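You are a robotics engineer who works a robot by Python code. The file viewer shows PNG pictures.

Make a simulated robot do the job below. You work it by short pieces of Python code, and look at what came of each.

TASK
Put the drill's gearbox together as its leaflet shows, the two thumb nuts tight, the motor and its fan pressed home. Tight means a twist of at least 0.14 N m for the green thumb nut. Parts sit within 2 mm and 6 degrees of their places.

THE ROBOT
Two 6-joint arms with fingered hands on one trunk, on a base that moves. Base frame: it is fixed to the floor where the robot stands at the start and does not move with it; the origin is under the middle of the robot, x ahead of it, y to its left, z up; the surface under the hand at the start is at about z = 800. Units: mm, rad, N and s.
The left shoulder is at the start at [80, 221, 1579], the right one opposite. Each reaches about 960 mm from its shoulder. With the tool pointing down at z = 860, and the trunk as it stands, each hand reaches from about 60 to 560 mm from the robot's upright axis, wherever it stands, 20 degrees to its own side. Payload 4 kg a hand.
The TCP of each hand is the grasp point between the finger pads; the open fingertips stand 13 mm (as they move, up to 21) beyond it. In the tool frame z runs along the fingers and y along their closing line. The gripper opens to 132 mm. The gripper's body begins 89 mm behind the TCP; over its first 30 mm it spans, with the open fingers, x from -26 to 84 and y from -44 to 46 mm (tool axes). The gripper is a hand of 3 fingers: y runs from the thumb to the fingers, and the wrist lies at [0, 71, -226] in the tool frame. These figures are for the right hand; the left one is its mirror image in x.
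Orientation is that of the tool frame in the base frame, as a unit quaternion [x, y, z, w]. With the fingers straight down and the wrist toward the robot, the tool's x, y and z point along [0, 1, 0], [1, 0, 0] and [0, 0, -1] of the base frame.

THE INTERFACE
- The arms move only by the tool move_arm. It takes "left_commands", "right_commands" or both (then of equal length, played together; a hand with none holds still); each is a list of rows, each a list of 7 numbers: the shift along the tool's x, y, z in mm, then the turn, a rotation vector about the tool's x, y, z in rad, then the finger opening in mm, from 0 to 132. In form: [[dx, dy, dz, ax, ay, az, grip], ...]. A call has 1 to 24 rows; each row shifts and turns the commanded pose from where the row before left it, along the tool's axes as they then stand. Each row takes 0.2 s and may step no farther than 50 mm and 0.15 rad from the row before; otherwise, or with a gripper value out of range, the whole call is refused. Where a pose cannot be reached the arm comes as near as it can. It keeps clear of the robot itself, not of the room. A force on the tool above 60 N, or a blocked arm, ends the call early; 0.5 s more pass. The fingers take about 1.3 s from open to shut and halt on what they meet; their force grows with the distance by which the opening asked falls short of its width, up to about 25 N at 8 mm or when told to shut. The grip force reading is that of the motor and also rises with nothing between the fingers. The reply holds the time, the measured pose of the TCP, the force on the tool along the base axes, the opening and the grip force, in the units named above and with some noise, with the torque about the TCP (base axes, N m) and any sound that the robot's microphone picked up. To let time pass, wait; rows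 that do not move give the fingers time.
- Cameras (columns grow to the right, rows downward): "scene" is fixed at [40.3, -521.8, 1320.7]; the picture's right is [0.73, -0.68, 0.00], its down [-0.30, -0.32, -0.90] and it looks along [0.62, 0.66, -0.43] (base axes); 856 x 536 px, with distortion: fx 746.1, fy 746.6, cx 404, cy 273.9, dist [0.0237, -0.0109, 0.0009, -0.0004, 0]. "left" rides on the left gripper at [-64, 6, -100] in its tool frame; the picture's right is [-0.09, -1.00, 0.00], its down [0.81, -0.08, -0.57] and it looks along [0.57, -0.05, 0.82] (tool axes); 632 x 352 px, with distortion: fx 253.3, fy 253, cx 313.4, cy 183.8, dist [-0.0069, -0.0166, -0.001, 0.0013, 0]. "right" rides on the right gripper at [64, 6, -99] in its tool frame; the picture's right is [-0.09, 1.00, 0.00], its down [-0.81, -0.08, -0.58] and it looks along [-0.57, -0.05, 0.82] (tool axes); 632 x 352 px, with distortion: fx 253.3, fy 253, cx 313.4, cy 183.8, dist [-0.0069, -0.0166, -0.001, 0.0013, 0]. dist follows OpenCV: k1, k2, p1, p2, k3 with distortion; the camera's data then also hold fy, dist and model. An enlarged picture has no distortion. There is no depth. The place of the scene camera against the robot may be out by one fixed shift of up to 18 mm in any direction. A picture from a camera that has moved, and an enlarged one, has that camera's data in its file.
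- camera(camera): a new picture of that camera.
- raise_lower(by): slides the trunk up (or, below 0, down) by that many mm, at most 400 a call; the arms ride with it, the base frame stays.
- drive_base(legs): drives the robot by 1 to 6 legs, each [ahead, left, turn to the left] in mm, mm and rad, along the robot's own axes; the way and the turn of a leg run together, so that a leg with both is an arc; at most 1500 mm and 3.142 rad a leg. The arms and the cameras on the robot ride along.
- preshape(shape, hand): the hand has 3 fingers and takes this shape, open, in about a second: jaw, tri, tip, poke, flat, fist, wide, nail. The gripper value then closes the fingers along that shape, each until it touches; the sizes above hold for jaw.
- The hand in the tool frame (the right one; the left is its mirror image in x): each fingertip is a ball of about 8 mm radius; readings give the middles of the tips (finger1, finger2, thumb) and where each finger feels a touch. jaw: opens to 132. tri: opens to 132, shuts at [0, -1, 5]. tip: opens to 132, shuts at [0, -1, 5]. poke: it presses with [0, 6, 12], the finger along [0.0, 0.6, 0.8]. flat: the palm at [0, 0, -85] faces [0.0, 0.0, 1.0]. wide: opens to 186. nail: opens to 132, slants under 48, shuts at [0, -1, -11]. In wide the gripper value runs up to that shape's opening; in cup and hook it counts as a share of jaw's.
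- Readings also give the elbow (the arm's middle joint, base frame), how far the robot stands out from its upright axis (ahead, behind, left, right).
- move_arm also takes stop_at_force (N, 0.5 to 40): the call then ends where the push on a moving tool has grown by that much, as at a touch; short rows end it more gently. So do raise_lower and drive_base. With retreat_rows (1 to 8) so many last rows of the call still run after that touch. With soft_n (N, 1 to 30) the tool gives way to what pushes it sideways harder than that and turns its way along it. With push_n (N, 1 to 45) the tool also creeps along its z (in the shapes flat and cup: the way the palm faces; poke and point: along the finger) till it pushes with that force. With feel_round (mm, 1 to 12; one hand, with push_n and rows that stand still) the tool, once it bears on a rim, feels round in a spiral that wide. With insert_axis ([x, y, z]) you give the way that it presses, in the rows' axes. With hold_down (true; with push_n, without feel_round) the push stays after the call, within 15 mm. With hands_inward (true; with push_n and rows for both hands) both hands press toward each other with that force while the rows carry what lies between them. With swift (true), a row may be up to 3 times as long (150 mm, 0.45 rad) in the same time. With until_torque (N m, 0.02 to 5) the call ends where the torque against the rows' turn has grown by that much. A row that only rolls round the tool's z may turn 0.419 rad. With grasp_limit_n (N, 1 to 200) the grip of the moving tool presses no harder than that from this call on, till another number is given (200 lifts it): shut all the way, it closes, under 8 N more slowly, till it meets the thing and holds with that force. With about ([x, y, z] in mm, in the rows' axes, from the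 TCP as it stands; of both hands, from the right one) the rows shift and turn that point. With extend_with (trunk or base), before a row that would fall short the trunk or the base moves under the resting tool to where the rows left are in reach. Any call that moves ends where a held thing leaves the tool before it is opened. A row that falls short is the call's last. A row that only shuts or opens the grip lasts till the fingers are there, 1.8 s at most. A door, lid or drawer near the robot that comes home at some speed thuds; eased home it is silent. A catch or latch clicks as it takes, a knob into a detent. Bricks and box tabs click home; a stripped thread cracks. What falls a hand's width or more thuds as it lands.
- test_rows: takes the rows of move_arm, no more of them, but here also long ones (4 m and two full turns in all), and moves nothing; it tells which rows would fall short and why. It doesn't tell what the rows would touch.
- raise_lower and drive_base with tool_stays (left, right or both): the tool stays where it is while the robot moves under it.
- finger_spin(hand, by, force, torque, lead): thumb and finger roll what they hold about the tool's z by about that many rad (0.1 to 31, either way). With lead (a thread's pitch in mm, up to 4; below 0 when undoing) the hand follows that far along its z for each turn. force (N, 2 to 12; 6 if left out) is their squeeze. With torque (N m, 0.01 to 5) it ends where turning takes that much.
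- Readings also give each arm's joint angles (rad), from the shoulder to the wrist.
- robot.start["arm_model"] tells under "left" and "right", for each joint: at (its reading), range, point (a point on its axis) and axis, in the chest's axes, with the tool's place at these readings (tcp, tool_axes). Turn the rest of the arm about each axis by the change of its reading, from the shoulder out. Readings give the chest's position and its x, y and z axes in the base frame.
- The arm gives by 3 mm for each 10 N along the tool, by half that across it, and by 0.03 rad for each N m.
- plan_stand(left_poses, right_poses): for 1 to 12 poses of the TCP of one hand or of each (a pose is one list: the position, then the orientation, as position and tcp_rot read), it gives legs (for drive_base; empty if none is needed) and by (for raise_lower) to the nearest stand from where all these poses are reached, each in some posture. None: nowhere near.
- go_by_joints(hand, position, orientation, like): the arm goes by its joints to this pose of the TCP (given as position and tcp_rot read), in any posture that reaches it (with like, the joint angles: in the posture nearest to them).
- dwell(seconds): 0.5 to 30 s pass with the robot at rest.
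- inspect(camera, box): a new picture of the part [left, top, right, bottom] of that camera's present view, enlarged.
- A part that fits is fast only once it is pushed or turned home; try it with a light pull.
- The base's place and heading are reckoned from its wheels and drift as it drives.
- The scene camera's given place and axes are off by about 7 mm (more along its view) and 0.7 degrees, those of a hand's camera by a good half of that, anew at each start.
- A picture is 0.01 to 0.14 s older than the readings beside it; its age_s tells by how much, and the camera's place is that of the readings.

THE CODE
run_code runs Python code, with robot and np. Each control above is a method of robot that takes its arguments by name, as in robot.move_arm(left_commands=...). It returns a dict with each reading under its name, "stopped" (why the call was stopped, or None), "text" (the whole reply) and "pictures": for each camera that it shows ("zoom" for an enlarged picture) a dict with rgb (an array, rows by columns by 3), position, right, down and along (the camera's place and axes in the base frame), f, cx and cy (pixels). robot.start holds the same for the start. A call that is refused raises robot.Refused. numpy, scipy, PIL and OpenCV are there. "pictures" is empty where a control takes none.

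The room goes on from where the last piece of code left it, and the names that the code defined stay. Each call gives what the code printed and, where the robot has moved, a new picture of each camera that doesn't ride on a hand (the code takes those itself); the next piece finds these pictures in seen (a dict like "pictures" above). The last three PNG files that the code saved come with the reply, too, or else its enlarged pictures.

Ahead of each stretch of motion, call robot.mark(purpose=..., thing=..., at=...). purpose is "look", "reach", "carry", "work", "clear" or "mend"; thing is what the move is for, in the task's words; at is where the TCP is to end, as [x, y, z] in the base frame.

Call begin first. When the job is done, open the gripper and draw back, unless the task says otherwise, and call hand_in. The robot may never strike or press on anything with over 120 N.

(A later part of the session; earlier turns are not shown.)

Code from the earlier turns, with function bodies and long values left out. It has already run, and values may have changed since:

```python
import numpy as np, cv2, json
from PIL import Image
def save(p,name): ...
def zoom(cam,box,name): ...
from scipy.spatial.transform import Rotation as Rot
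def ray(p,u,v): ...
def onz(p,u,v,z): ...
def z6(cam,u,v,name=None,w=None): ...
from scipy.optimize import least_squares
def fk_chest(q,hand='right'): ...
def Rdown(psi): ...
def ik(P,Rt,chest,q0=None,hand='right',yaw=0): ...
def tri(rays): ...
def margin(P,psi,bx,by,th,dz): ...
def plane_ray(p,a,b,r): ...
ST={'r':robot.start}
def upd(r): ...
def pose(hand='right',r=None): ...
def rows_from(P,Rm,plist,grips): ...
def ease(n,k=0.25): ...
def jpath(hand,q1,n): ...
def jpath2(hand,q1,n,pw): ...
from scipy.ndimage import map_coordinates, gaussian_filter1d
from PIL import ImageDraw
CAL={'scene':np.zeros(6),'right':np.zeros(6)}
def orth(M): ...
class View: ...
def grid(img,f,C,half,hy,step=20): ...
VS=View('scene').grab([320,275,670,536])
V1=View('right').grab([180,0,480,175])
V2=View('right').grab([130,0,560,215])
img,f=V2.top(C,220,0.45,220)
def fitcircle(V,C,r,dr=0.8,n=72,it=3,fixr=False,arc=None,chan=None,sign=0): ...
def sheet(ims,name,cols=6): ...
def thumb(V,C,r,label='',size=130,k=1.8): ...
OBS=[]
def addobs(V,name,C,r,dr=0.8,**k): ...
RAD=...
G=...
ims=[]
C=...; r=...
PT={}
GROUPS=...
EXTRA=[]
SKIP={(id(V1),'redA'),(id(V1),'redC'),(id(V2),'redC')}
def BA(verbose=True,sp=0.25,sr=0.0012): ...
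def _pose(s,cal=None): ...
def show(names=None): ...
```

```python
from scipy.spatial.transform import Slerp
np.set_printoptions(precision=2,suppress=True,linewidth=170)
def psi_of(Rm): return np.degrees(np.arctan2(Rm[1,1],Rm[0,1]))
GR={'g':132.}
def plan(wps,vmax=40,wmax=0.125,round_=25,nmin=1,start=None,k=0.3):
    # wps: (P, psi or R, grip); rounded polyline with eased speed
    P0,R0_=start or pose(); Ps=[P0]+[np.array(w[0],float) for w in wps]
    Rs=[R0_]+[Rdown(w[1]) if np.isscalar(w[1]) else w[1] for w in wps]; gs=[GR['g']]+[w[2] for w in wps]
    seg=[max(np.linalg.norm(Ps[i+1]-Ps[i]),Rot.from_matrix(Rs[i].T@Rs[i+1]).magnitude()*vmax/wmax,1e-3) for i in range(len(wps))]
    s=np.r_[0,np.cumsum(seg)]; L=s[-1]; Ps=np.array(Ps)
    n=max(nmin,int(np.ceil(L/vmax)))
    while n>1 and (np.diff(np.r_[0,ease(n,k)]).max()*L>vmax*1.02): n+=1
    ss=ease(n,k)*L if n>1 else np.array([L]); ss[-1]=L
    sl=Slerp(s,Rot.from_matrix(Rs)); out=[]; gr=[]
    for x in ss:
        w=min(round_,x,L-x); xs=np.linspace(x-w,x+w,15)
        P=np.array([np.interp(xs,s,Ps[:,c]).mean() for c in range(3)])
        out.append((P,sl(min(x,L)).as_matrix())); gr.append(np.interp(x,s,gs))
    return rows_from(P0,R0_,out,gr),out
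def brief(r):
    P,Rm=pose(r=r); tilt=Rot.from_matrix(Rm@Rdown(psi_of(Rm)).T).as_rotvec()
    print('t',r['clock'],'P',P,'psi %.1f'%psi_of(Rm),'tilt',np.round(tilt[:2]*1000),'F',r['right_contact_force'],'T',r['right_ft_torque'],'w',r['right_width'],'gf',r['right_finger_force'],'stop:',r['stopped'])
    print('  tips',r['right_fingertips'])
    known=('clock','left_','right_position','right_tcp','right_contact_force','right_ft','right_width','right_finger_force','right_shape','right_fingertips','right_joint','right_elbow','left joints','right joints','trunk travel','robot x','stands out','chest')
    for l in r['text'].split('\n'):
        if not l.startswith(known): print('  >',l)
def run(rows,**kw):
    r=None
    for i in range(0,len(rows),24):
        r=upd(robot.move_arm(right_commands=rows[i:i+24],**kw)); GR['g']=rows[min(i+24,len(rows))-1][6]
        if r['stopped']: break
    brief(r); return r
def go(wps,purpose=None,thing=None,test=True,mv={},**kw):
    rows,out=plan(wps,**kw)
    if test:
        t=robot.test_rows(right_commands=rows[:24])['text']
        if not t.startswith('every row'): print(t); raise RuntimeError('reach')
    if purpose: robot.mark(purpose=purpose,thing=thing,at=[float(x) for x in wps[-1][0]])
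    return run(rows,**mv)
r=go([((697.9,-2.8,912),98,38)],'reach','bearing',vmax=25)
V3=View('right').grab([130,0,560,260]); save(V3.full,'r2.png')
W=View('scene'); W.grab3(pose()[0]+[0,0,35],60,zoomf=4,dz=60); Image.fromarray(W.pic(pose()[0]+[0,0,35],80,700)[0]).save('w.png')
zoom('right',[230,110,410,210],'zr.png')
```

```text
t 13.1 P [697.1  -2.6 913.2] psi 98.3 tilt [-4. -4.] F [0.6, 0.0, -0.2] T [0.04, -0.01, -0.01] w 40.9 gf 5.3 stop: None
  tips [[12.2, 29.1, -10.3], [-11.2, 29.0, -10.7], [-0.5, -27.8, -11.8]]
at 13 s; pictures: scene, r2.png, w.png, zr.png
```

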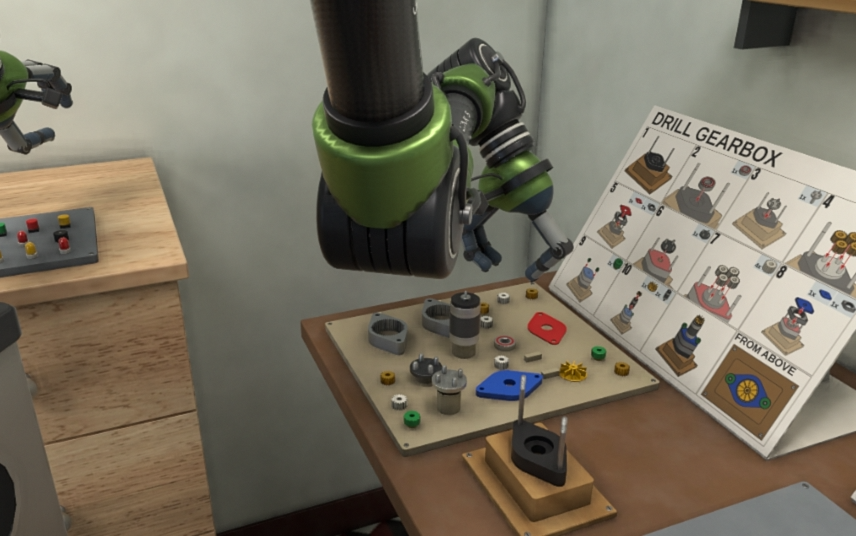

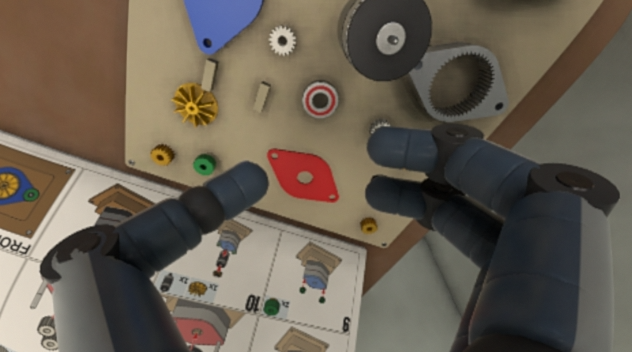

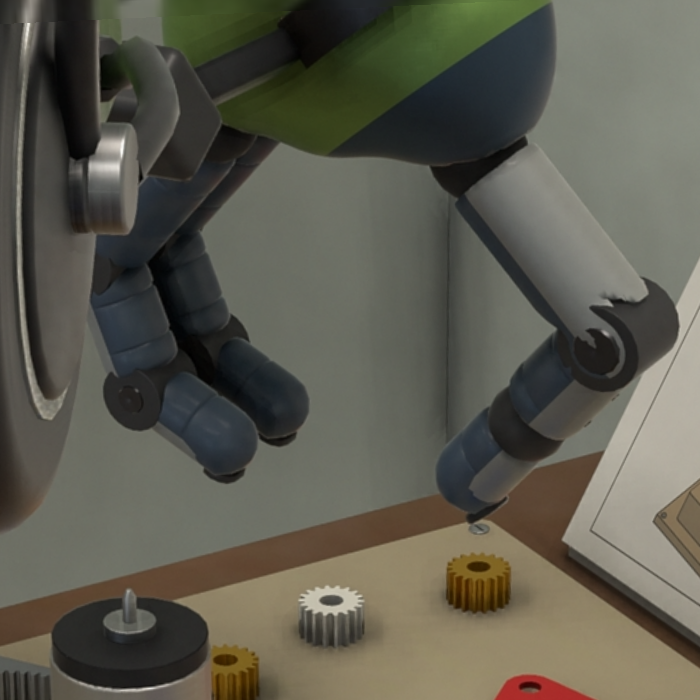

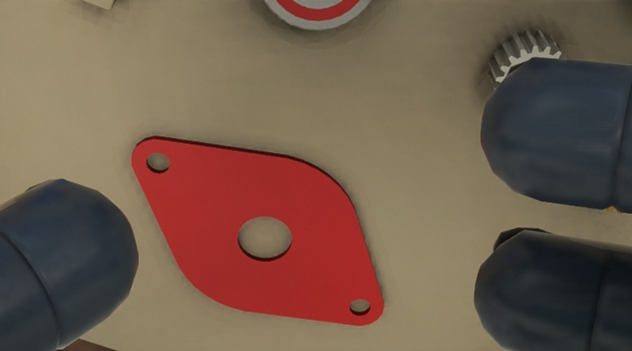

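```python
def radius(n):
    return float(np.median([o[3]*abs(o[0].pose()[0][2]-PT[n][2]) for o in OBS if o[1]==n and (id(o[0]),n) not in SKIP]))
def observe(V,names,dr=1.0,name='sheet.png',guess={}):
    ims=[]
    for n in names:
        C,r,e=addobs(V,n,guess.get(n,PT[n]),radius(n),dr)
        ims.append(thumb(V,C,r,'%s %.2f %.2f'%(n,r,e),size=120)); print(n,np.round(C-PT[n],2)[:2],end='; ')
    print(); sheet(ims,name,10)
def toolpose(V):
    # tool pose from the (finer) reported camera pose
    Rn=orth(np.array(MOUNT[1])); Rt=V.R0@Rn.T; return V.p0-Rt@MOUNT[0],Rt
# nominal mount from the start readings and the later ones
ms=[];rs=[]
for V in (V1,V2,V3):
    P,Rm=pose(r=V.read); ms.append(Rm.T@(V.p0-P)); rs.append(Rm.T@V.R0)
print(np.array(ms)); print(np.round(np.mean(rs,0).T*1000))
MOUNT=[np.mean(ms,0),orth(np.mean(rs,0))]
for V in (V3,):
    C=(690,-20,820); img,f=V.top(C,150,0.35,150); grid(img,f,C,150,150).save('topb.png')
observe(V3,['b1','w3','bear','redA','redB','nut1','mot','r2A','r2B','s1'],1.5)
```

```text
[[ 64.45   3.71 -99.4 ]
 [ 63.01   4.58 -99.65]
 [ 62.87   4.62 -98.65]]
[[ -92.  996.   -1.]
 [-815.  -75. -575.]
 [-573.  -52.  818.]]
b1 [ 0.47 -0.09]; w3 [1.08 0.45]; bear [ 0.01 -0.79]; redA [ 1.32 -0.38]; redB [0.22 0.03]; nut1 [ 0.57 -1.09]; mot [-0.5   1.57]; r2A [ 0.71 -0.63]; r2B [ 0.42 -0.73]; s1 [-1.16  0.77];
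at 13 s; pictures: topb.png, sheet.png
```

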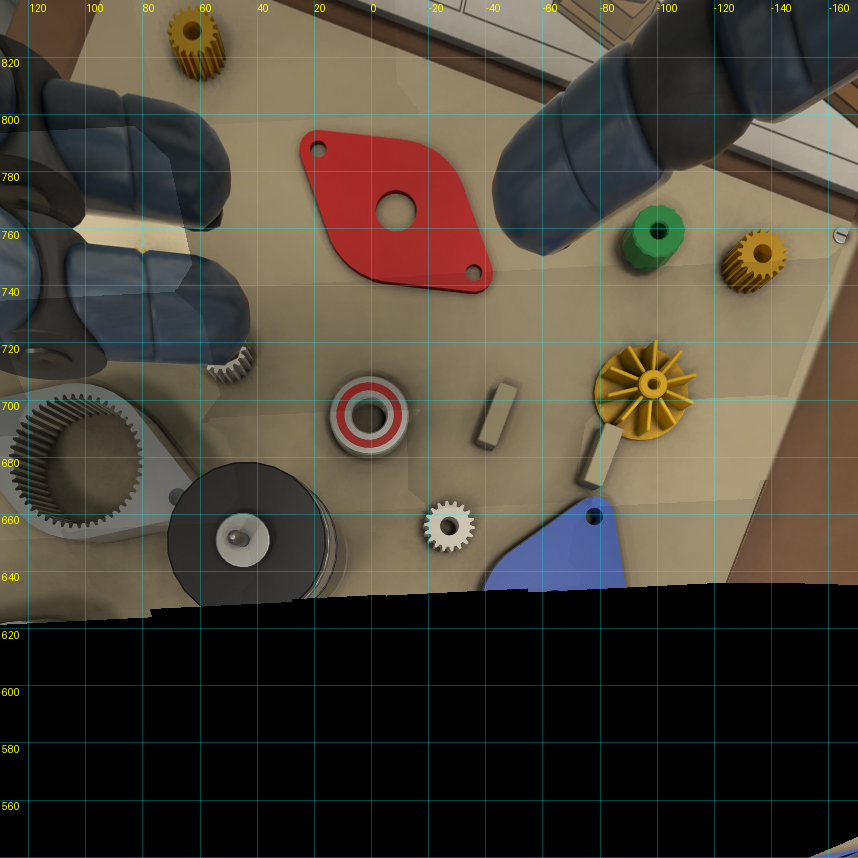

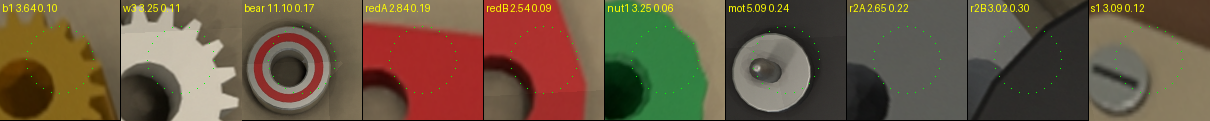

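```python
OBS[:]=[o for o in OBS if o[0] is not V3]
def tv(u,v): return np.array([840-v*.35,130-u*.35,820.])
def atz(V,P,z):
    o=V.pose()[0]; return o+(P-o)*(z-o[2])/(P[2]-o[2])
gs=dict(b1=(192,31),w3=(449,526),bear=(369,415),redA=(318,148),redB=(473,272),nut1=(659,231),mot=(242,539),b4=(762,253),blB=(594,516),fan=(653,384),s3=(841,235))
g2={n:atz(V3,tv(*uv),PT[n][2]) for n,uv in gs.items()}
g2['s1']=PT['s1']+[-3,4,0]; g2['r2A']=PT['r2A']+[-3,4,0]
observe(V3,list(g2),1.0,guess=g2)
BA(); show()
```

```text
b1 [-2.65  3.9 ]; w3 [-2.39  3.75]; bear [-2.42  3.84]; redA [-2.51  3.91]; redB [-2.5   3.84]; nut1 [-2.39  3.95]; mot [-2.33  3.87]; b4 [-2.43  3.83]; blB [ 5.4  12.55]; fan [1.91 9.59]; s3 [-2.59  3.9 ]; s1 [-2.79  3.99]; r2A [-2.55  3.9 ]; 
rms 0.029293714036827075
scene [-0.   -0.    0.   -0.89  2.09  3.11] [0.   0.   0.   4.37 3.34 2.71]
right [-0.01 -0.   -0.    0.34  5.55  1.44] [0.   0.   0.   0.57 2.14 2.97]
 dv [ 0.    0.   -0.   -0.01  0.15  0.12]
 dv [-0.    0.   -0.    0.04 -0.1  -0.18]
 dv [-0.   -0.    0.   -0.02 -0.02  0.05]
b1 [835.1  63.5 820.9] r [3.22, 3.19, 3.21, 3.25]
b2 [750.5  83.4 820.8] r [3.22, 3.22, 3.24]
b3 [536.1  44.5 820.8] r [3.25]
b4 [ 756.9 -136.2  820.8] r [3.25, 3.26]
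bear [701.1   1.7 818.8] r [11.6, 11.5, 11.5, 11.55]
blA [598.4 -49.9 818.7] r [2.98]
blB [665.2 -77.9 818.7] r [2.97, 3.03]
blC [631.8 -63.9 818.7] r [7.28]
fan [711.  -97.5 821.4] r [1.78, 1.87]
mot [650.3  26.7 891.6] r [6.19, 5.99, 5.99, 5.99]
nut1 [763.1 -98.4 823.4] r [2.8, 2.9, 2.86, 2.83]
nut2 [499.4 -36.5 823.4] r [2.8]
r1A [614.4 152.9 828.8] r [2.94, 2.91]
r1B [591.   84.4 828.8] r [3.0, 3.0, 3.05]
r2A [694.8 133.6 828.8] r [2.97, 2.96, 2.97, 3.03]
r2B [670.3  65.4 828.8] r [2.99, 3.01]
redA [800.   20.4 812.8] r [2.98, 2.79, 3.01, 3.03]
redB [755.  -36.2 812.7] r [3.01, 3.04, 3.04, 3.03]
redC [777.4  -8.  812.7] r [7.57, 7.28, 7.15]
s1 [870.   89.2 811.2] r [3.18, 3.0, 3.01, 3.07]
s2 [571.8 203.3 811.2] r [3.11, 2.86]
s3 [ 769.5 -171.7  811.2] r [3.11, 2.84]
s4 [471.5 -57.3 811.2] r [3.08]
w1 [794.3  82.7 820.8] r [3.21, 3.18, 3.21]
w2 [723.9  53.6 820.8] r [3.22, 3.21, 3.25]
w3 [661.6 -26.4 820.8] r [3.26, 3.2, 3.25, 3.28]
w4 [513.1  -1.1 820.8] r [3.25]
at 13 s; pictures: sheet.png
```

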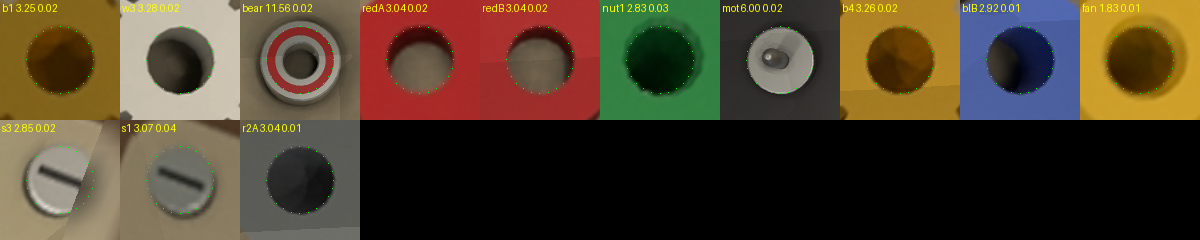

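```python
MOUNT[0]=np.array([64,5.7,-99.1])
def overlay(p,V,spheres=[],pts=[],name=None):
    im=Image.fromarray(p['rgb']); d=ImageDraw.Draw(im); o,_=V.pose()
    for X,r in spheres:
        v=(X-o); D=np.linalg.norm(v); v/=D; a=np.cross(v,[0,0,1.]); a/=np.linalg.norm(a); b=np.cross(v,a)
        t=np.linspace(0,2*np.pi,40)[:,None]; rr=r*D/np.sqrt(D*D-r*r)
        pts=list(pts)+list(X+rr*(np.cos(t)*a+np.sin(t)*b))
    for n in V.norm(np.array(pts)):
        u,v=n*p['f']+[p['cx'],p['cy']]; d.ellipse([u-1,v-1,u+1,v+1],fill=(0,255,0))
    if name: im.save(name)
    return im
Pt,Rt=toolpose(V3); print(Pt,pose()[0])
tips=np.array(ST['r']['right_fingertips'])
p=zoom('right',[220,115,440,235],'zr.png')
overlay(p,V3,[(Pt+Rt@t,8) for t in tips],name='ov1.png')
p=zoom('scene',[450,215,590,300],'zr.png')
overlay(p,W,[(Pt+Rt@t,8) for t in tips],name='ov2.png')
import os; os.remove('zr.png')
```

```text
[698.22  -3.44 912.66] [697.1  -2.6 913.2]
at 13 s; pictures: ov1.png, ov2.png
```

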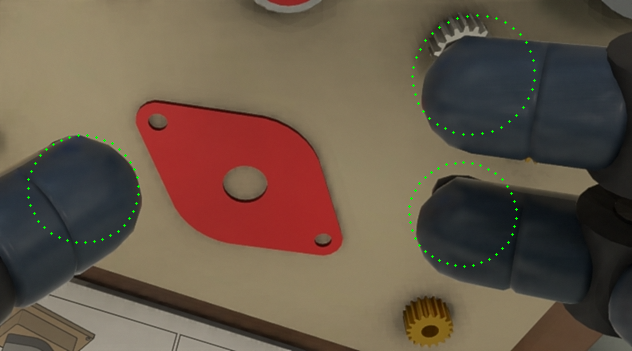

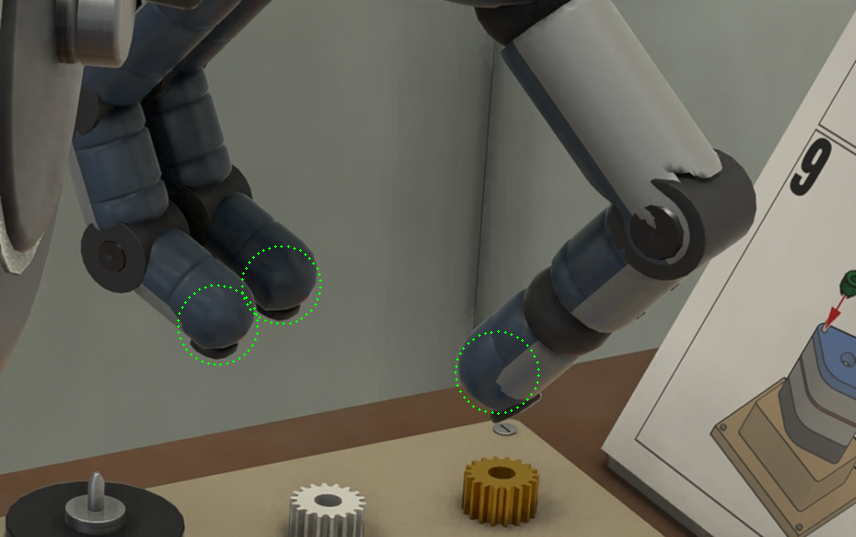

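```python
def cpose():
    p=robot.camera(camera='right')['pictures']['right']
    R0_=orth(np.array([p['right'],p['down'],p['along']]).T); Rt=R0_@MOUNT[1].T
    return np.array(p['position'])-Rt@MOUNT[0],Rt
def cshow():
    P,Rm=cpose(); tilt=Rot.from_matrix(Rm@Rdown(psi_of(Rm)).T).as_rotvec(); print('  cam-pose',P,'psi %.2f'%psi_of(Rm),'tilt',np.round(tilt[:2]*1000,1)); return P,Rm
def go(wps,purpose=None,thing=None,test=True,mv={},**kw):
    rows,out=plan(wps,start=cpose(),**kw)
    if test:
        t=robot.test_rows(right_commands=rows[:24])['text']
        if not t.startswith('every row'): print(t); raise RuntimeError('reach')
    if purpose: robot.mark(purpose=purpose,thing=thing,at=[float(x) for x in wps[-1][0]])
    r=run(rows,**mv); cshow(); return r
def ydir(psi): return Rdown(psi)[:,1]
def xdir(psi): return Rdown(psi)[:,0]
def handpic(name='h.png',box=[190,90,450,250]):
    return zoom('right',box,name)
def scenepic(X=None,half=45,name='s.png',size=640,zoomf=6):
    X=cpose()[0] if X is None else np.array(X,float)
    W=View('scene'); q=W.px(X)[0]; D=np.linalg.norm(X-W.p0); h=half*746/D*1.05
    W.grab([q[0]-h,q[1]-h,q[0]+h,q[1]+h],zoomf); Image.fromarray(W.pic(X,half,size)[0]).save(name); return W
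T=PT['bear']-1.8*ydir(98)
r=go([((T[0],T[1],870),98,38),((T[0],T[1],817),98,38)],'reach','bearing',vmax=22)
handpic(); W=scenepic(PT['bear']+[0,0,20],55)
```

```text
t 14.8 P [701.6   0.1 818.3] psi 97.7 tilt [-0.  6.] F [0.6, 0.3, 0.1] T [-0.02, -0.04, 0.02] w 37.6 gf 0.0 stop: None
  tips [[12.5, 27.2, -11.5], [-11.3, 27.0, -11.2], [-0.5, -27.8, -11.8]]
  cam-pose [700.54  -0.82 816.62] psi 97.70 tilt [-0.5  7.5]
at 15 s; pictures: scene, h.png, s.png
```

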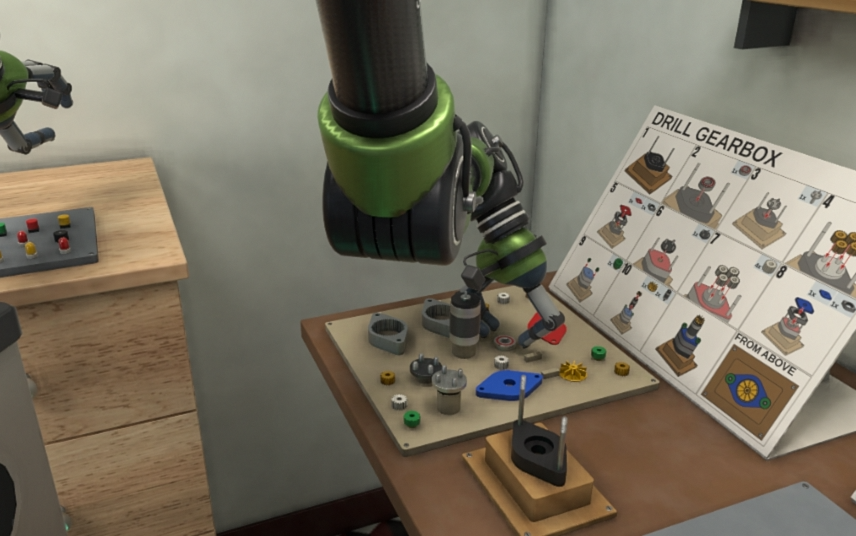

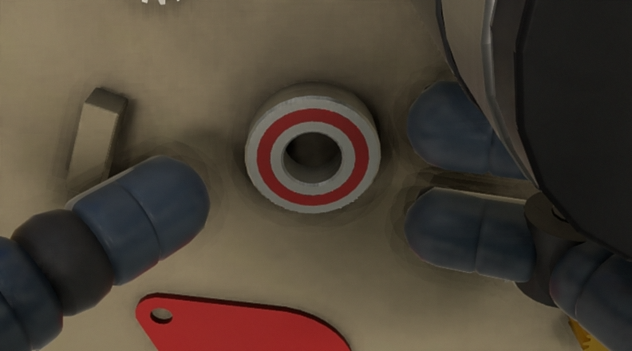

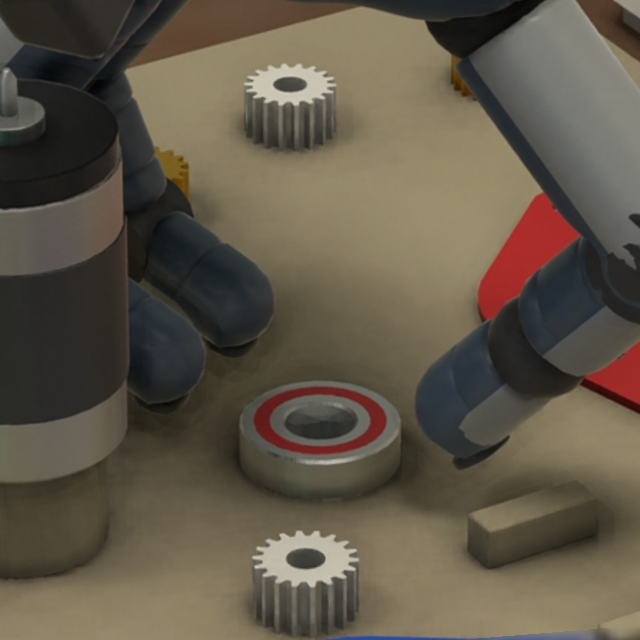

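```python
V4=View('right')
for n in ['bear','redB','redA','w3','nut1','b4','fan','w1','b1','blB']: V4.grab3(PT[n],8)
observe(V4,['bear','redB','redA','w3','w1','b1'],1.2)
r=go([((T[0],T[1],804),98,38)],'reach','bearing',vmax=3,mv=dict(stop_at_force=3))
handpic()
```

```text
bear [-0.32 -0.31]; redB [ 0.18 -0.7 ]; redA [ 0.42 -0.15]; w3 [-0.69 -0.59]; w1 [0.31 0.39]; b1 [0.81 0.26]; 
t 16.5 P [701.4   1.9 808.6] psi 98.1 tilt [ 0. -6.] F [0.4, 0.7, 1.3] T [-0.01, 0.03, -0.03] w 37.6 gf 0.0 stop: stopped in row 6 (right hand): the force on the tool changed by as much as was asked; the commanded pose now lies on the row's line, as far along as the tool got
  tips [[12.5, 27.2, -11.5], [-11.3, 27.0, -11.2], [-0.5, -27.8, -11.8]]
  > right_touch: [-, -, [2.6, -28.4, -0.7]]
  > stopped in row 6 (right hand): the force on the tool changed by as much as was asked; the commanded pose now lies on the row's line, as far along as the tool got
  cam-pose [702.72   1.26 807.9 ] psi 98.22 tilt [-0.5 -4.7]
at 16 s; pictures: scene, sheet.png, h.png
```

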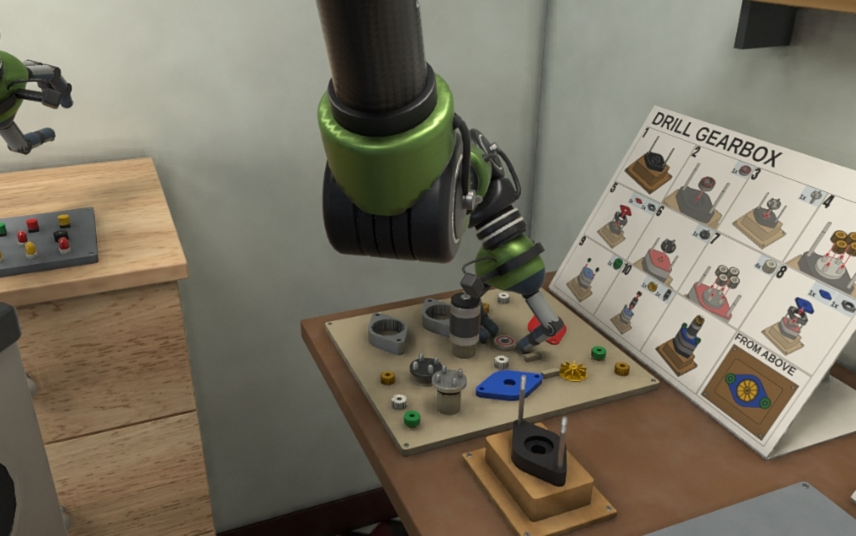

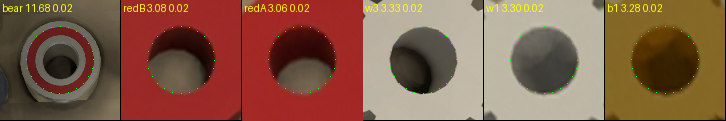

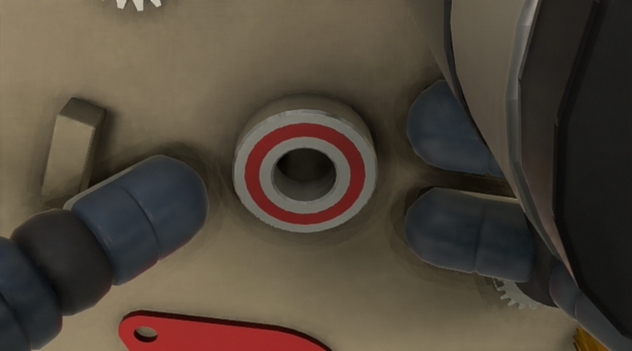

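```python
robot.mark(purpose='reach',thing='bearing',at=[702.5,1.0,808.5])
r=run([[0,0,-0.5,0,0,0,36],[0,0,0,0,0,0,0]],grasp_limit_n=10); cshow()
handpic()
```

```text
t 18.1 P [702.6   1.2 809.8] psi 98.1 tilt [ 2. -4.] F [0.3, -0.3, 0.9] T [-0.03, 0.02, 0.03] w 17.7 gf 7.3 stop: None
  tips [[12.4, 19.1, -9.4], [-11.7, 15.6, -10.8], [-0.7, -17.9, -12.2]]
  > right_touch: [[7.2, 13.7, -6.3], [-6.7, 11.7, -3.7], [1.1, -12.8, -8.2]]
  cam-pose [703.6    1.68 809.09] psi 98.10 tilt [ 1.  -4.4]
at 18 s; pictures: scene, h.png
```

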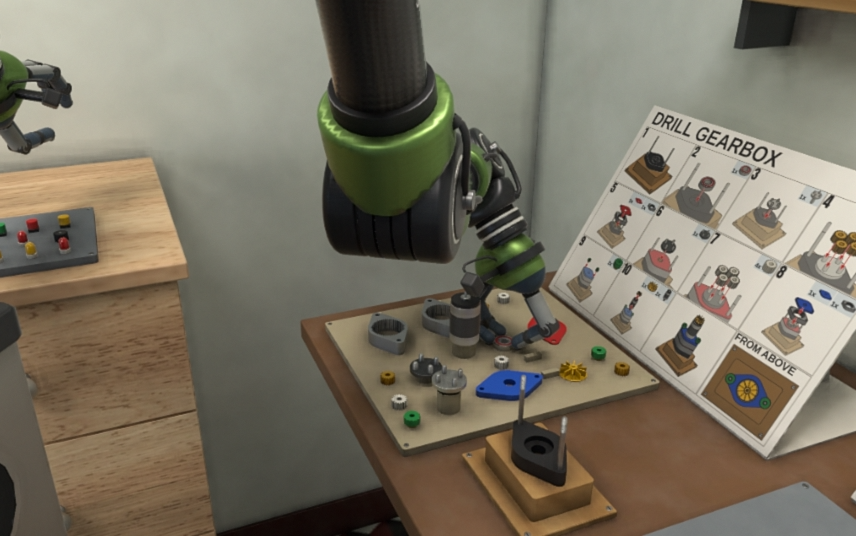

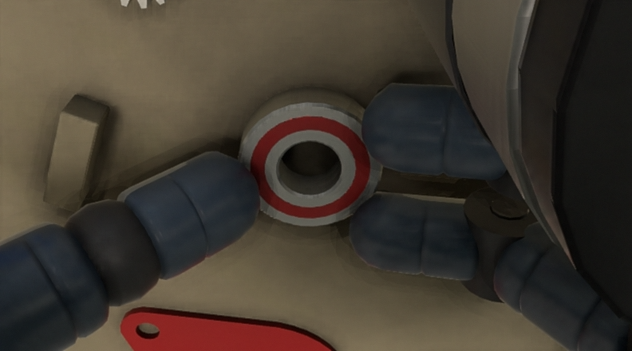

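```python
robot.mark(purpose='carry',thing='bearing',at=[703,1.5,829])
r=run([[0,0,-4,0,0,0,0],[0,0,-8,0,0,0,0],[0,0,-8,0,0,0,0]]); cshow()
handpic(); W=scenepic(cpose()[0]+[0,0,5],30)
```

```text
t 19.1 P [700.2   3.  829.1] psi 98.3 tilt [ 2. -4.] F [-0.3, -0.5, -0.4] T [-0.01, 0.02, -0.02] w 15.8 gf 8.4 stop: None
  tips [[12.5, 16.6, -11.3], [-12.4, 13.7, -11.6], [0.3, -15.6, -13.3]]
  > right_touch: [[7.3, 12.9, -3.0], [-7.9, 8.5, -4.0], [3.0, -13.3, -3.2]]
  cam-pose [702.83   1.81 829.1 ] psi 98.21 tilt [-0.9 -4.7]
at 19 s; pictures: scene, h.png, s.png
```

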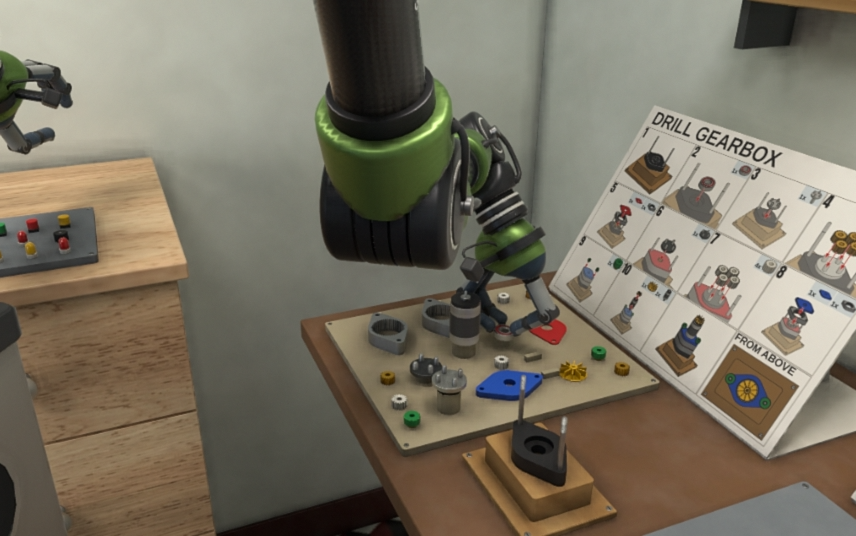

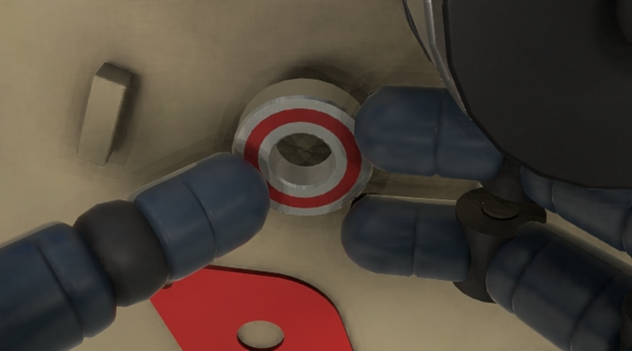

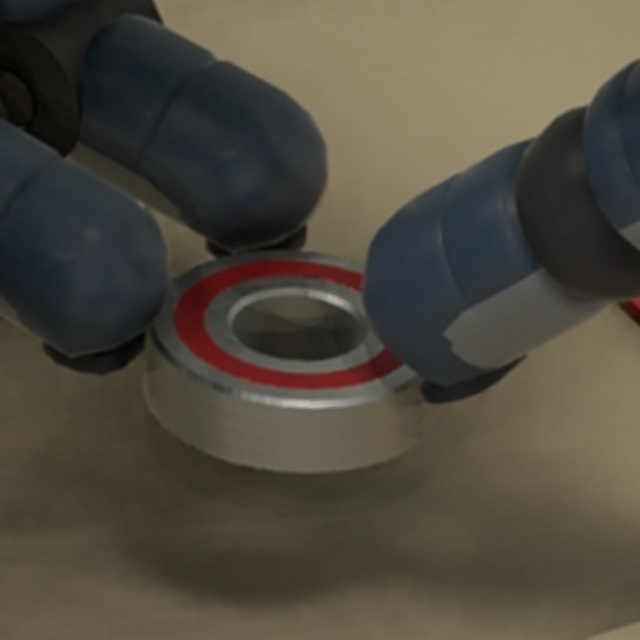

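```python
def basis(n):
    n=n/np.linalg.norm(n); a=np.cross([0,1.,0],n); a/=np.linalg.norm(a); return a,np.cross(n,a),n
def edges3(V,C,n,r,d,th,chan=None,sign=0):
    a,b,n=basis(n); rs=np.linspace(max(r-d,.05),r+d,61); U=np.cos(th)[:,None]*a+np.sin(th)[:,None]*b
    X=C+U[:,None,:]*rs[None,:,None]; I=V.sample(X); sg=max(1,0.08/(rs[1]-rs[0]))
    G=gaussian_filter1d(np.sqrt(I+4),sg,axis=1,order=1,mode='nearest')
    g=np.linalg.norm(G,axis=2) if chan is None else G@np.array(chan,float)
    if chan is not None: g=g*sign if sign else np.abs(g)
    j=g[:,2:-2].argmax(1)+2; w=g[np.arange(len(th)),j]; w=np.clip(w/np.percentile(w,60),0,1)**2
    return X[np.arange(len(th)),j],w
def fit3(Vs,C,n,circs,dr=1.0,it=4,fixn=False):
    # circs: (radius, height along n, offset(a,b) or None, chan, sign)
    C=np.array(C,float); n=np.array(n,float); th=np.linspace(0,2*np.pi,90,endpoint=False)
    for k in range(it):
        d=dr*(1,.7,.5,.35,.3,.3)[k]; data=[]
        for V in Vs:
            for (r,h,chan,sg) in circs:
                E,w=edges3(V,C+h*n/np.linalg.norm(n),n,r,d,th,chan,sg); data.append((V.pose()[0],E,w,r,h))
        def f(x):
            nn=np.array([x[3],x[4],1.]); nn=n/np.linalg.norm(n) if fixn else nn/np.linalg.norm(nn); res=[]
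            for o,E,w,r,h in data:
                c=x[:3]+h*nn; D=E-o; Q=o+D*(((c-o)@nn)/(D@nn))[:,None]; res.append(w*(np.linalg.norm(Q-c,axis=1)-r))
            return np.concatenate(res)
        s=least_squares(f,np.r_[C,n[:2]/n[2]],loss='cauchy',f_scale=0.05,x_scale=[1,1,1,.05,.05])
        C=s.x[:3]
        if not fixn: n=np.r_[s.x[3:5],1.]; n/=np.linalg.norm(n)
    return C,n,float(np.median(np.abs(s.fun)))
def circpts(C,n,r,m=40):
    a,b,n=basis(np.array(n,float)); t=np.linspace(0,2*np.pi,m,endpoint=False)[:,None]; return C+r*(np.cos(t)*a+np.sin(t)*b)
def drawpic(V,X,half,pts,size=500,col=(0,255,0)):
    img,f=V.pic(X,half,size); im=Image.fromarray(img); d=ImageDraw.Draw(im)
    if len(pts):
        for u,v in f(np.array(pts)): d.ellipse([u-.8,v-.8,u+.8,v+.8],fill=col)
    return im
RED=(1,-.5,-.5)
print(fitcircle(V4,PT['bear'],8.5,1.0,chan=RED,sign=1), fitcircle(V3,PT['bear'],8.5,1.0,chan=RED,sign=1), fitcircle(V3,PT['bear'],14,1.0))
V5=View('right'); Pt,Rt=toolpose(V5); V5.grab3(Pt+[0,0,3],18)
C=np.array([701,2.5,833.]); n=np.array([0,0,1.])
for dr in (3,1.5):
    C,n,e=fit3([V5],C,n,[(11.5,0,RED,-1),(8.5,0,RED,1)],dr=dr); print(C,n,e,Rt.T@(C-Pt))
C2,n2,e=fit3([W],C,n,[(11.5,0,RED,-1),(8.5,0,RED,1)],dr=3); print(C2,n2,e)
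sheet([drawpic(V,C,22,np.r_[circpts(c,m,11.5),circpts(c,m,8.5)]) for V,c,m in ((V5,C,n),(W,C2,n2))],'sheet.png')
```

```text
(array([700.76,   1.38, 818.78]), np.float64(8.856933566999066), 0.016056363542836148) (array([701.09,   1.68, 818.78]), np.float64(8.796393414206532), 0.01658589816533742) (array([701.18,   1.5 , 818.78]), np.float64(13.67534594625742), 0.07545744611841698)
[699.11   1.54 838.48] [ 0.04 -0.06  1.  ] 0.0960202602796904 [ 3.67  0.25 -9.39]
[699.32   1.57 838.22] [ 0.03 -0.05  1.  ] 0.08297004875634927 [ 3.46  0.25 -9.13]
[679.25 -14.91 853.12] [ 0.05 -0.06  1.  ] 0.18703298665241294
at 19 s; pictures: sheet.png
```

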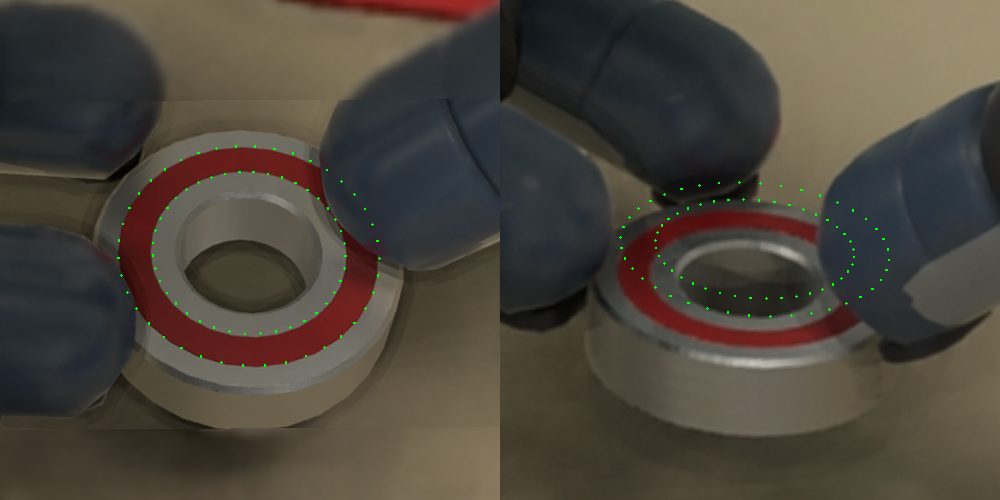

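```python
BC=[(11.55,0,RED,-1),(8.8,0,RED,1)]
for dr in (1.5,1):
    C,n,e=fit3([V5],C,n,BC,dr=dr); print(C,n,e,Rt.T@(C-Pt))
C2,n2,e=fit3([W],C+[0,1.5,-2.5],n,BC,dr=2); print(C2,n2,e)
print(tri([V5.rayn(V5.norm(C)),W.rayn(W.norm(C2))]))
sheet([drawpic(V,C,22,np.r_[circpts(c,m,11.55),circpts(c,m,8.8)]) for V,c,m in ((V5,C,n),(W,C2,n2))],'sheet.png')
BA(sp=0.6,sr=0.003); show(['bear','s1','s4','w3'])
```

```text
[700.1    1.68 836.8 ] [ 0.03 -0.07  1.  ] 0.016323182485145825 [ 2.68  0.25 -7.71]
[700.1    1.68 836.8 ] [ 0.03 -0.07  1.  ] 0.013111200708533666 [ 2.68  0.25 -7.71]
[704.06   5.57 831.72] [ 0.03 -0.07  1.  ] 0.053041768974530314
(array([700.59,   2.08, 834.9 ]), [np.float64(0.6639213857539847), np.float64(0.6639213857540922)])
rms 0.022882431629321166
scene [-0.   -0.    0.   -0.36  1.26  5.26] [0.   0.   0.   4.43 3.43 3.97]
right [-0.01 -0.   -0.    0.19  5.73  1.49] [0.   0.   0.   0.98 2.27 3.01]
 dv [ 0.    0.   -0.   -0.02  0.37  0.42]
 dv [-0.    0.   -0.    0.17 -0.27 -0.46]
 dv [-0.   -0.   -0.   -0.12 -0.13 -0.36]
 dv [-0.    0.    0.   -0.03  0.17  0.5 ]
bear [700.5   1.3 819.7] r [11.57, 11.47, 11.46, 11.51, 11.54]
s1 [868.6  88.3 812.2] r [3.17, 2.99, 3.0, 3.06]
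s4 [471.8 -57.5 812.2] r [3.07]
w3 [661.2 -26.8 821.7] r [3.25, 3.19, 3.24, 3.27, 3.29]
at 19 s; pictures: sheet.png
```

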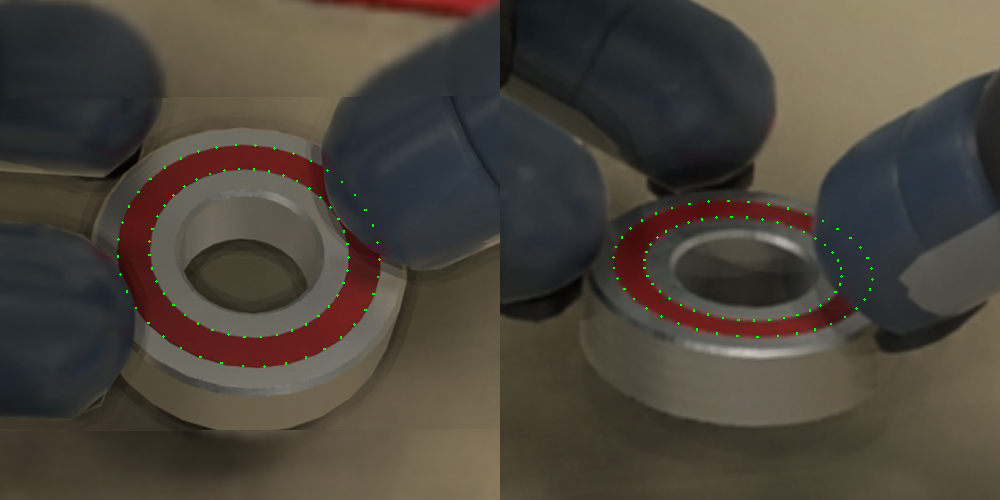

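```python
EXTRA.append(lambda cs,cr,p:np.array([(p['bear'][2]-817.0)/0.3]))
BA(sp=0.5,sr=0.003,verbose=False); print(CAL); show(['bear','s1','w3','redA'])
r=go([((702,1,915),98,0),((640,-90,945),130,0),((534,-184,935),157,0)],'carry','bearing',vmax=32,round_=30)
V6=View('right').grab([170,0,480,230]); save(V6.full,'r2.png')
C=(535,-185,845); 
sheet([grid(*V.top(C,60,0.2,60),C,60,60,10) for V in (VS,V6)],'sheet.png')
```

```text
{'scene': array([-0.  , -0.  ,  0.  , -0.41,  3.63,  6.11]), 'right': array([-0.01, -0.  , -0.  ,  0.24,  4.27,  3.62])}
bear [700.6   1.3 817. ] r [11.58, 11.48, 11.47, 11.52, 11.54]
s1 [868.8  88.4 809.5] r [3.17, 2.99, 3.0, 3.06]
w3 [661.3 -26.7 819. ] r [3.25, 3.19, 3.24, 3.27, 3.29]
redA [799.2  20.  811. ] r [2.98, 2.79, 3.0, 3.03, 3.03]
right hand would fall short: row 14, 15 (row 14: the arm would meet the robot's body; short by 15.0 mm and 0.052 rad; no clear posture reaches the last pose from here; it does with the base 0.0 mm ahead and 100.0 to the left; it does with the tool turned by [-0.105, -0.244, 0.0] rad about the base axes; with extend_with the robot looks for a place from which the rows are in reach)
right fingertips at the last pose, as now bent (base frame): [[512.0, -189.0, 946.0], [525.0, -168.0, 946.0], [547.0, -191.0, 948.0]]
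Traceback (most recent call last):
  File "code30", line 4, in <module>
    r=go([((702,1,915),98,0),((640,-90,945),130,0),((534,-184,935),157,0)],'carry','bearing',vmax=32,round_=30)
  File "code24", line 12, in go
    if not t.startswith('every row'): print(t); raise RuntimeError('reach')
                                                ^^^^^^^^^^^^^^^^^^^^^^^^^^^
RuntimeError: reach
at 19 s; pictures: scene
```

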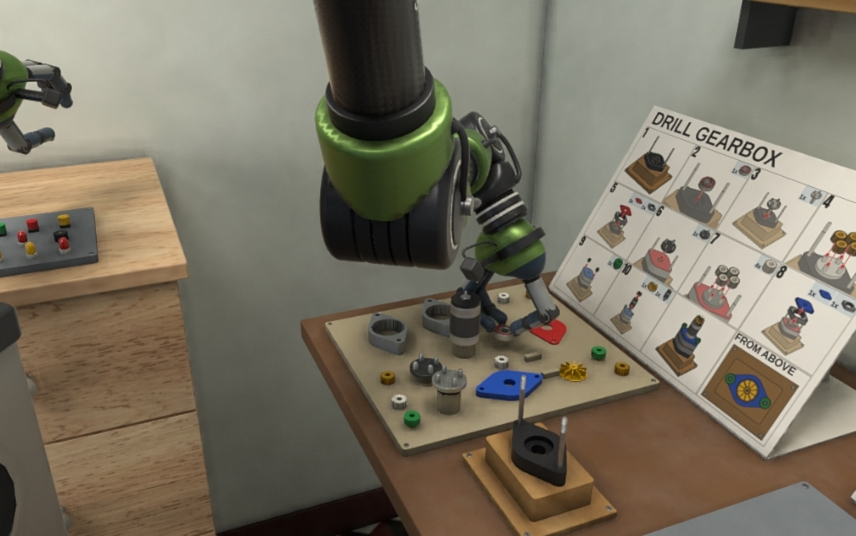

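```python
def reach(wps):
    P0,R0_=cpose(); out=[(np.array(w[0],float),Rdown(w[1]) if np.isscalar(w[1]) else w[1]) for w in wps]
    return robot.test_rows(right_commands=rows_from(P0,R0_,out,[GR['g']]*len(out)))['text'].split('\n')[0]
for psi in (120,135,145,157):
    for z in (760,800,850,900,950,1000):
        t=reach([((640,-90,930),120),((534,-184,z),psi)]); print(psi,z,t[:20] if t.startswith('every') else t[33:150])
```

```text
120 760 every row is in reac
120 800 every row is in reac
120 850 every row is in reac
120 900 every row is in reac
120 950 every row is in reac
120 1000 every row is in reac
135 760 every row is in reac
135 800 every row is in reac
135 850 every row is in reac
135 900 2 (row 2: the arm would meet the robot's body; short by 3.0 mm and 0.0 rad; the last pose is in reach with the trunk 
135 950 every row is in reac
135 1000 every row is in reac
145 760 2 (row 2: the arm would meet the robot's body; short by 6.0 mm and 0.017 rad; the last pose is in reach with the trun
145 800 2 (row 2: the arm would meet the robot's body; short by 12.0 mm and 0.035 rad; the last pose is in reach with the tru
145 850 2 (row 2: the arm would meet the robot's body; short by 14.0 mm and 0.035 rad; the last pose is in reach with the tru
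145 900 2 (row 2: the arm would meet the robot's body; short by 14.0 mm and 0.035 rad; the last pose is in reach with the tru
145 950 2 (row 2: the arm would meet the robot's body; short by 13.0 mm and 0.035 rad; the last pose is in reach with the tru
145 1000 2 (row 2: the arm would meet the robot's body; short by 6.0 mm and 0.017 rad; the last pose is in reach with the trun
157 760 2 (row 2: the arm would meet the robot's body; short by 30.0 mm and 0.087 rad; the last pose is in reach with the tru
157 800 2 (row 2: the arm would meet the robot's body; short by 31.0 mm and 0.105 rad; the last pose is in reach with the tru
157 850 2 (row 2: the arm would meet the robot's body; short by 28.0 mm and 0.105 rad; the last pose is in reach with the tru
157 900 2 (row 2: the arm would meet the robot's body; short by 26.0 mm and 0.105 rad; no clear posture reaches the last pose
157 950 2 (row 2: the arm would meet the robot's body; short by 23.0 mm and 0.105 rad; no clear posture reaches the last pose
157 1000 2 (row 2: the arm would meet the robot's body; short by 21.0 mm and 0.087 rad; no clear posture reaches the last pose
at 19 s; pictures: scene
```

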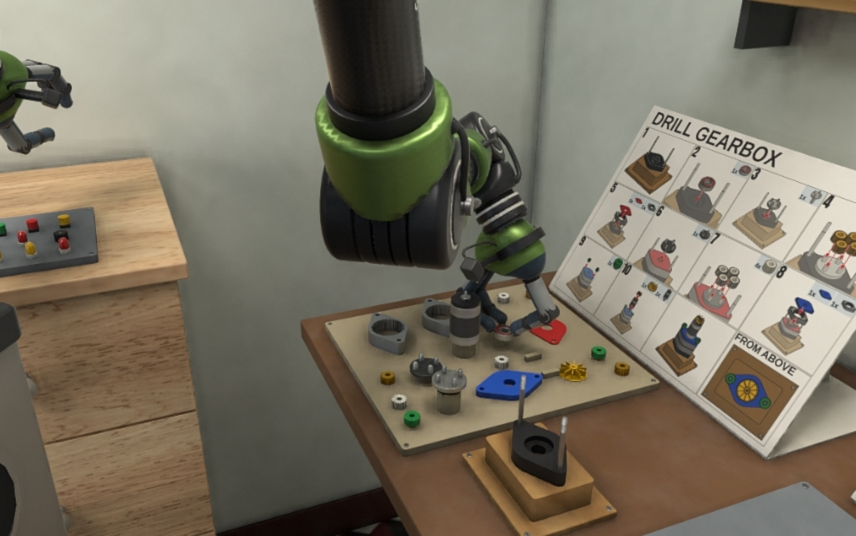

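```python
def elbow(P,psi,bx,by,th,dz):
    q,e,mg=margin(P,psi,bx,by,th,dz); return fk_chest(q)[2][3],mg if e<1 else -e,q
cur=(99,-60,0.586,-116)
for psi,z in [(120,900),(135,760),(135,850),(135,900),(135,1000),(145,900),(157,900)]: print(psi,z,*elbow((534,-184,z),psi,*cur))
poses=[((534,-184,845),168),((534,-184,900),168),((534,-184,980),150),((834,63,816),150),((834,63,816),175),((794,82,816),150),((603,118,820),160),((682,99,820),160),((500,-36,820),150),((757,-136,820),140),((632,-64,816),67),((777,-8,810),141)]
for st in [(99,-60,0.45,-116),(99,-60,0.40,-116),(99,-30,0.5,-116),(110,-20,0.45,-116),(80,-40,0.5,-116),(120,-30,0.35,-116),(99,-60,0.45,-140)]:
    print(st,[ (elbow(P,psi,*st)[0][:2].round()) for P,psi in poses[:2]+poses[8:9]],['%.2f'%elbow(P,psi,*st)[1] for P,psi in poses])
```

```text
120 900 [ -40.75 -193.18 -357.28] 0.40513808349467384 [ 0.24 -0.43  0.    2.16 -0.69 -1.59 -1.81]
135 760 [ -36.65 -190.75 -358.38] 0.7354649504237538 [ 0.27 -0.42  0.    1.74 -0.71 -1.09 -1.78]
135 850 [ -55.47 -185.68 -351.48] 0.5219889567447904 [ 0.27 -0.47  0.    2.04 -0.64 -1.28 -1.94]
135 900 [ -57.12 -185.29 -350.83] 0.37358505129867314 [ 0.27 -0.48  0.    2.19 -0.62 -1.4  -2.03]
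135 1000 [ -36.32 -191.08 -358.51] 0.11387918769371419 [ 0.27 -0.42  0.    2.45 -0.62 -1.66 -2.21]
145 900 [ -65.87 -177.78 -346.53] 0.35590783897329237 [ 0.3  -0.51  0.    2.21 -0.55 -1.27 -2.2 ]
157 900 [ -72.83 -166.27 -341.94] 0.33923120427626596 [ 0.36 -0.54  0.    2.23 -0.43 -1.13 -2.44]
(99, -60, 0.45, -116) [array([ -59., -196.]), array([ -62., -196.]), array([  22., -249.])] ['0.46', '0.37', '0.19', '-9.10', '0.45', '0.44', '0.67', '0.80', '0.54', '0.85', '-7.72', '0.43']
(99, -60, 0.4, -116) [array([ -51., -208.]), array([ -53., -208.]), array([  33., -246.])] ['0.48', '0.39', '0.21', '-16.23', '-1.99', '-2.49', '0.68', '0.81', '0.54', '0.85', '-6.04', '0.44']
(99, -30, 0.5, -116) [array([ -62., -160.]), array([ -65., -159.]), array([ -13., -254.])] ['0.24', '0.19', '0.15', '0.50', '0.70', '0.75', '0.67', '0.80', '0.60', '0.88', '-4.83', '0.83']
(110, -20, 0.45, -116) [array([ -67., -165.]), array([ -71., -164.]), array([ -14., -260.])] ['0.23', '0.19', '0.14', '0.55', '0.70', '0.77', '0.67', '0.79', '0.60', '0.88', '-5.28', '0.83']
(80, -40, 0.5, -116) [array([ -47., -172.]), array([ -49., -172.]), array([   5., -245.])] ['0.28', '0.23', '0.19', '-5.86', '0.51', '0.54', '0.69', '0.82', '0.61', '0.89', '-1.66', '0.86']
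(120, -30, 0.35, -116) [array([ -67., -200.]), array([ -69., -200.]), array([  13., -260.])] ['0.39', '0.33', '0.17', '-2.53', '0.59', '0.59', '0.66', '0.79', '0.56', '0.86', '-7.26', '0.83']
(99, -60, 0.45, -140) [array([ -61., -196.]), array([ -60., -196.]), array([  20., -250.])] ['0.43', '0.30', '0.13', '0.05', '0.66', '0.65', '0.61', '0.74', '0.49', '0.79', '-21.90', '0.76']
at 19 s; pictures: none, as the robot has not moved
```

```python
r=go([((702,1,900),98,0),((700,-8,940),112,0)],'carry','bearing',vmax=32,round_=20)
robot.mark(purpose='carry',thing='bearing',at=[700,-92,940])
r=upd(robot.drive_base(legs=[[0,0,-0.145]])); brief(r); print(r['robot x, y, heading'])
for psi in (150,160,170,178):
    print(psi,[ (t[:5] if t.startswith('every') else t[33:110]) for t in [reach([((534,-184,z),psi)]) for z in (840,900,980)]])
handpic()
```

```text
t 20.9 P [697.9  -9.4 939.6] psi 111.8 tilt [ 2. -2.] F [0.3, -0.7, -0.4] T [0.04, -0.02, 0.03] w 15.4 gf 9.9 stop: None
  tips [[11.8, 17.3, -10.1], [-12.4, 13.7, -11.6], [0.3, -15.6, -13.3]]
  > right_touch: [[7.1, 13.1, -3.4], [-7.3, 8.4, -4.0], [3.5, -14.2, -2.9]]
  cam-pose [698.76  -9.09 939.24] psi 111.73 tilt [2.2 0. ]
t 22.1 P [699.3 -95.5 939.3] psi 103.3 tilt [4. 0.] F [0.1, -0.1, -0.8] T [-0.03, -0.02, 0.0] w 15.4 gf 10.0 stop: None
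  tips [[11.8, 17.3, -10.1], [-12.4, 13.7, -11.6], [0.3, -15.6, -13.3]]
  > right_touch: [[7.4, 13.0, -2.3], [-6.6, 7.4, -3.2], [3.9, -13.8, -3.3]]
[96.4, -61.6, 0.44]
150 ['every', 'every', 'every']
160 ['every', 'every', 'every']
170 ['every', 'every', 'every']
178 ['every', 'every', 'every']
at 22 s; pictures: scene, h.png
```

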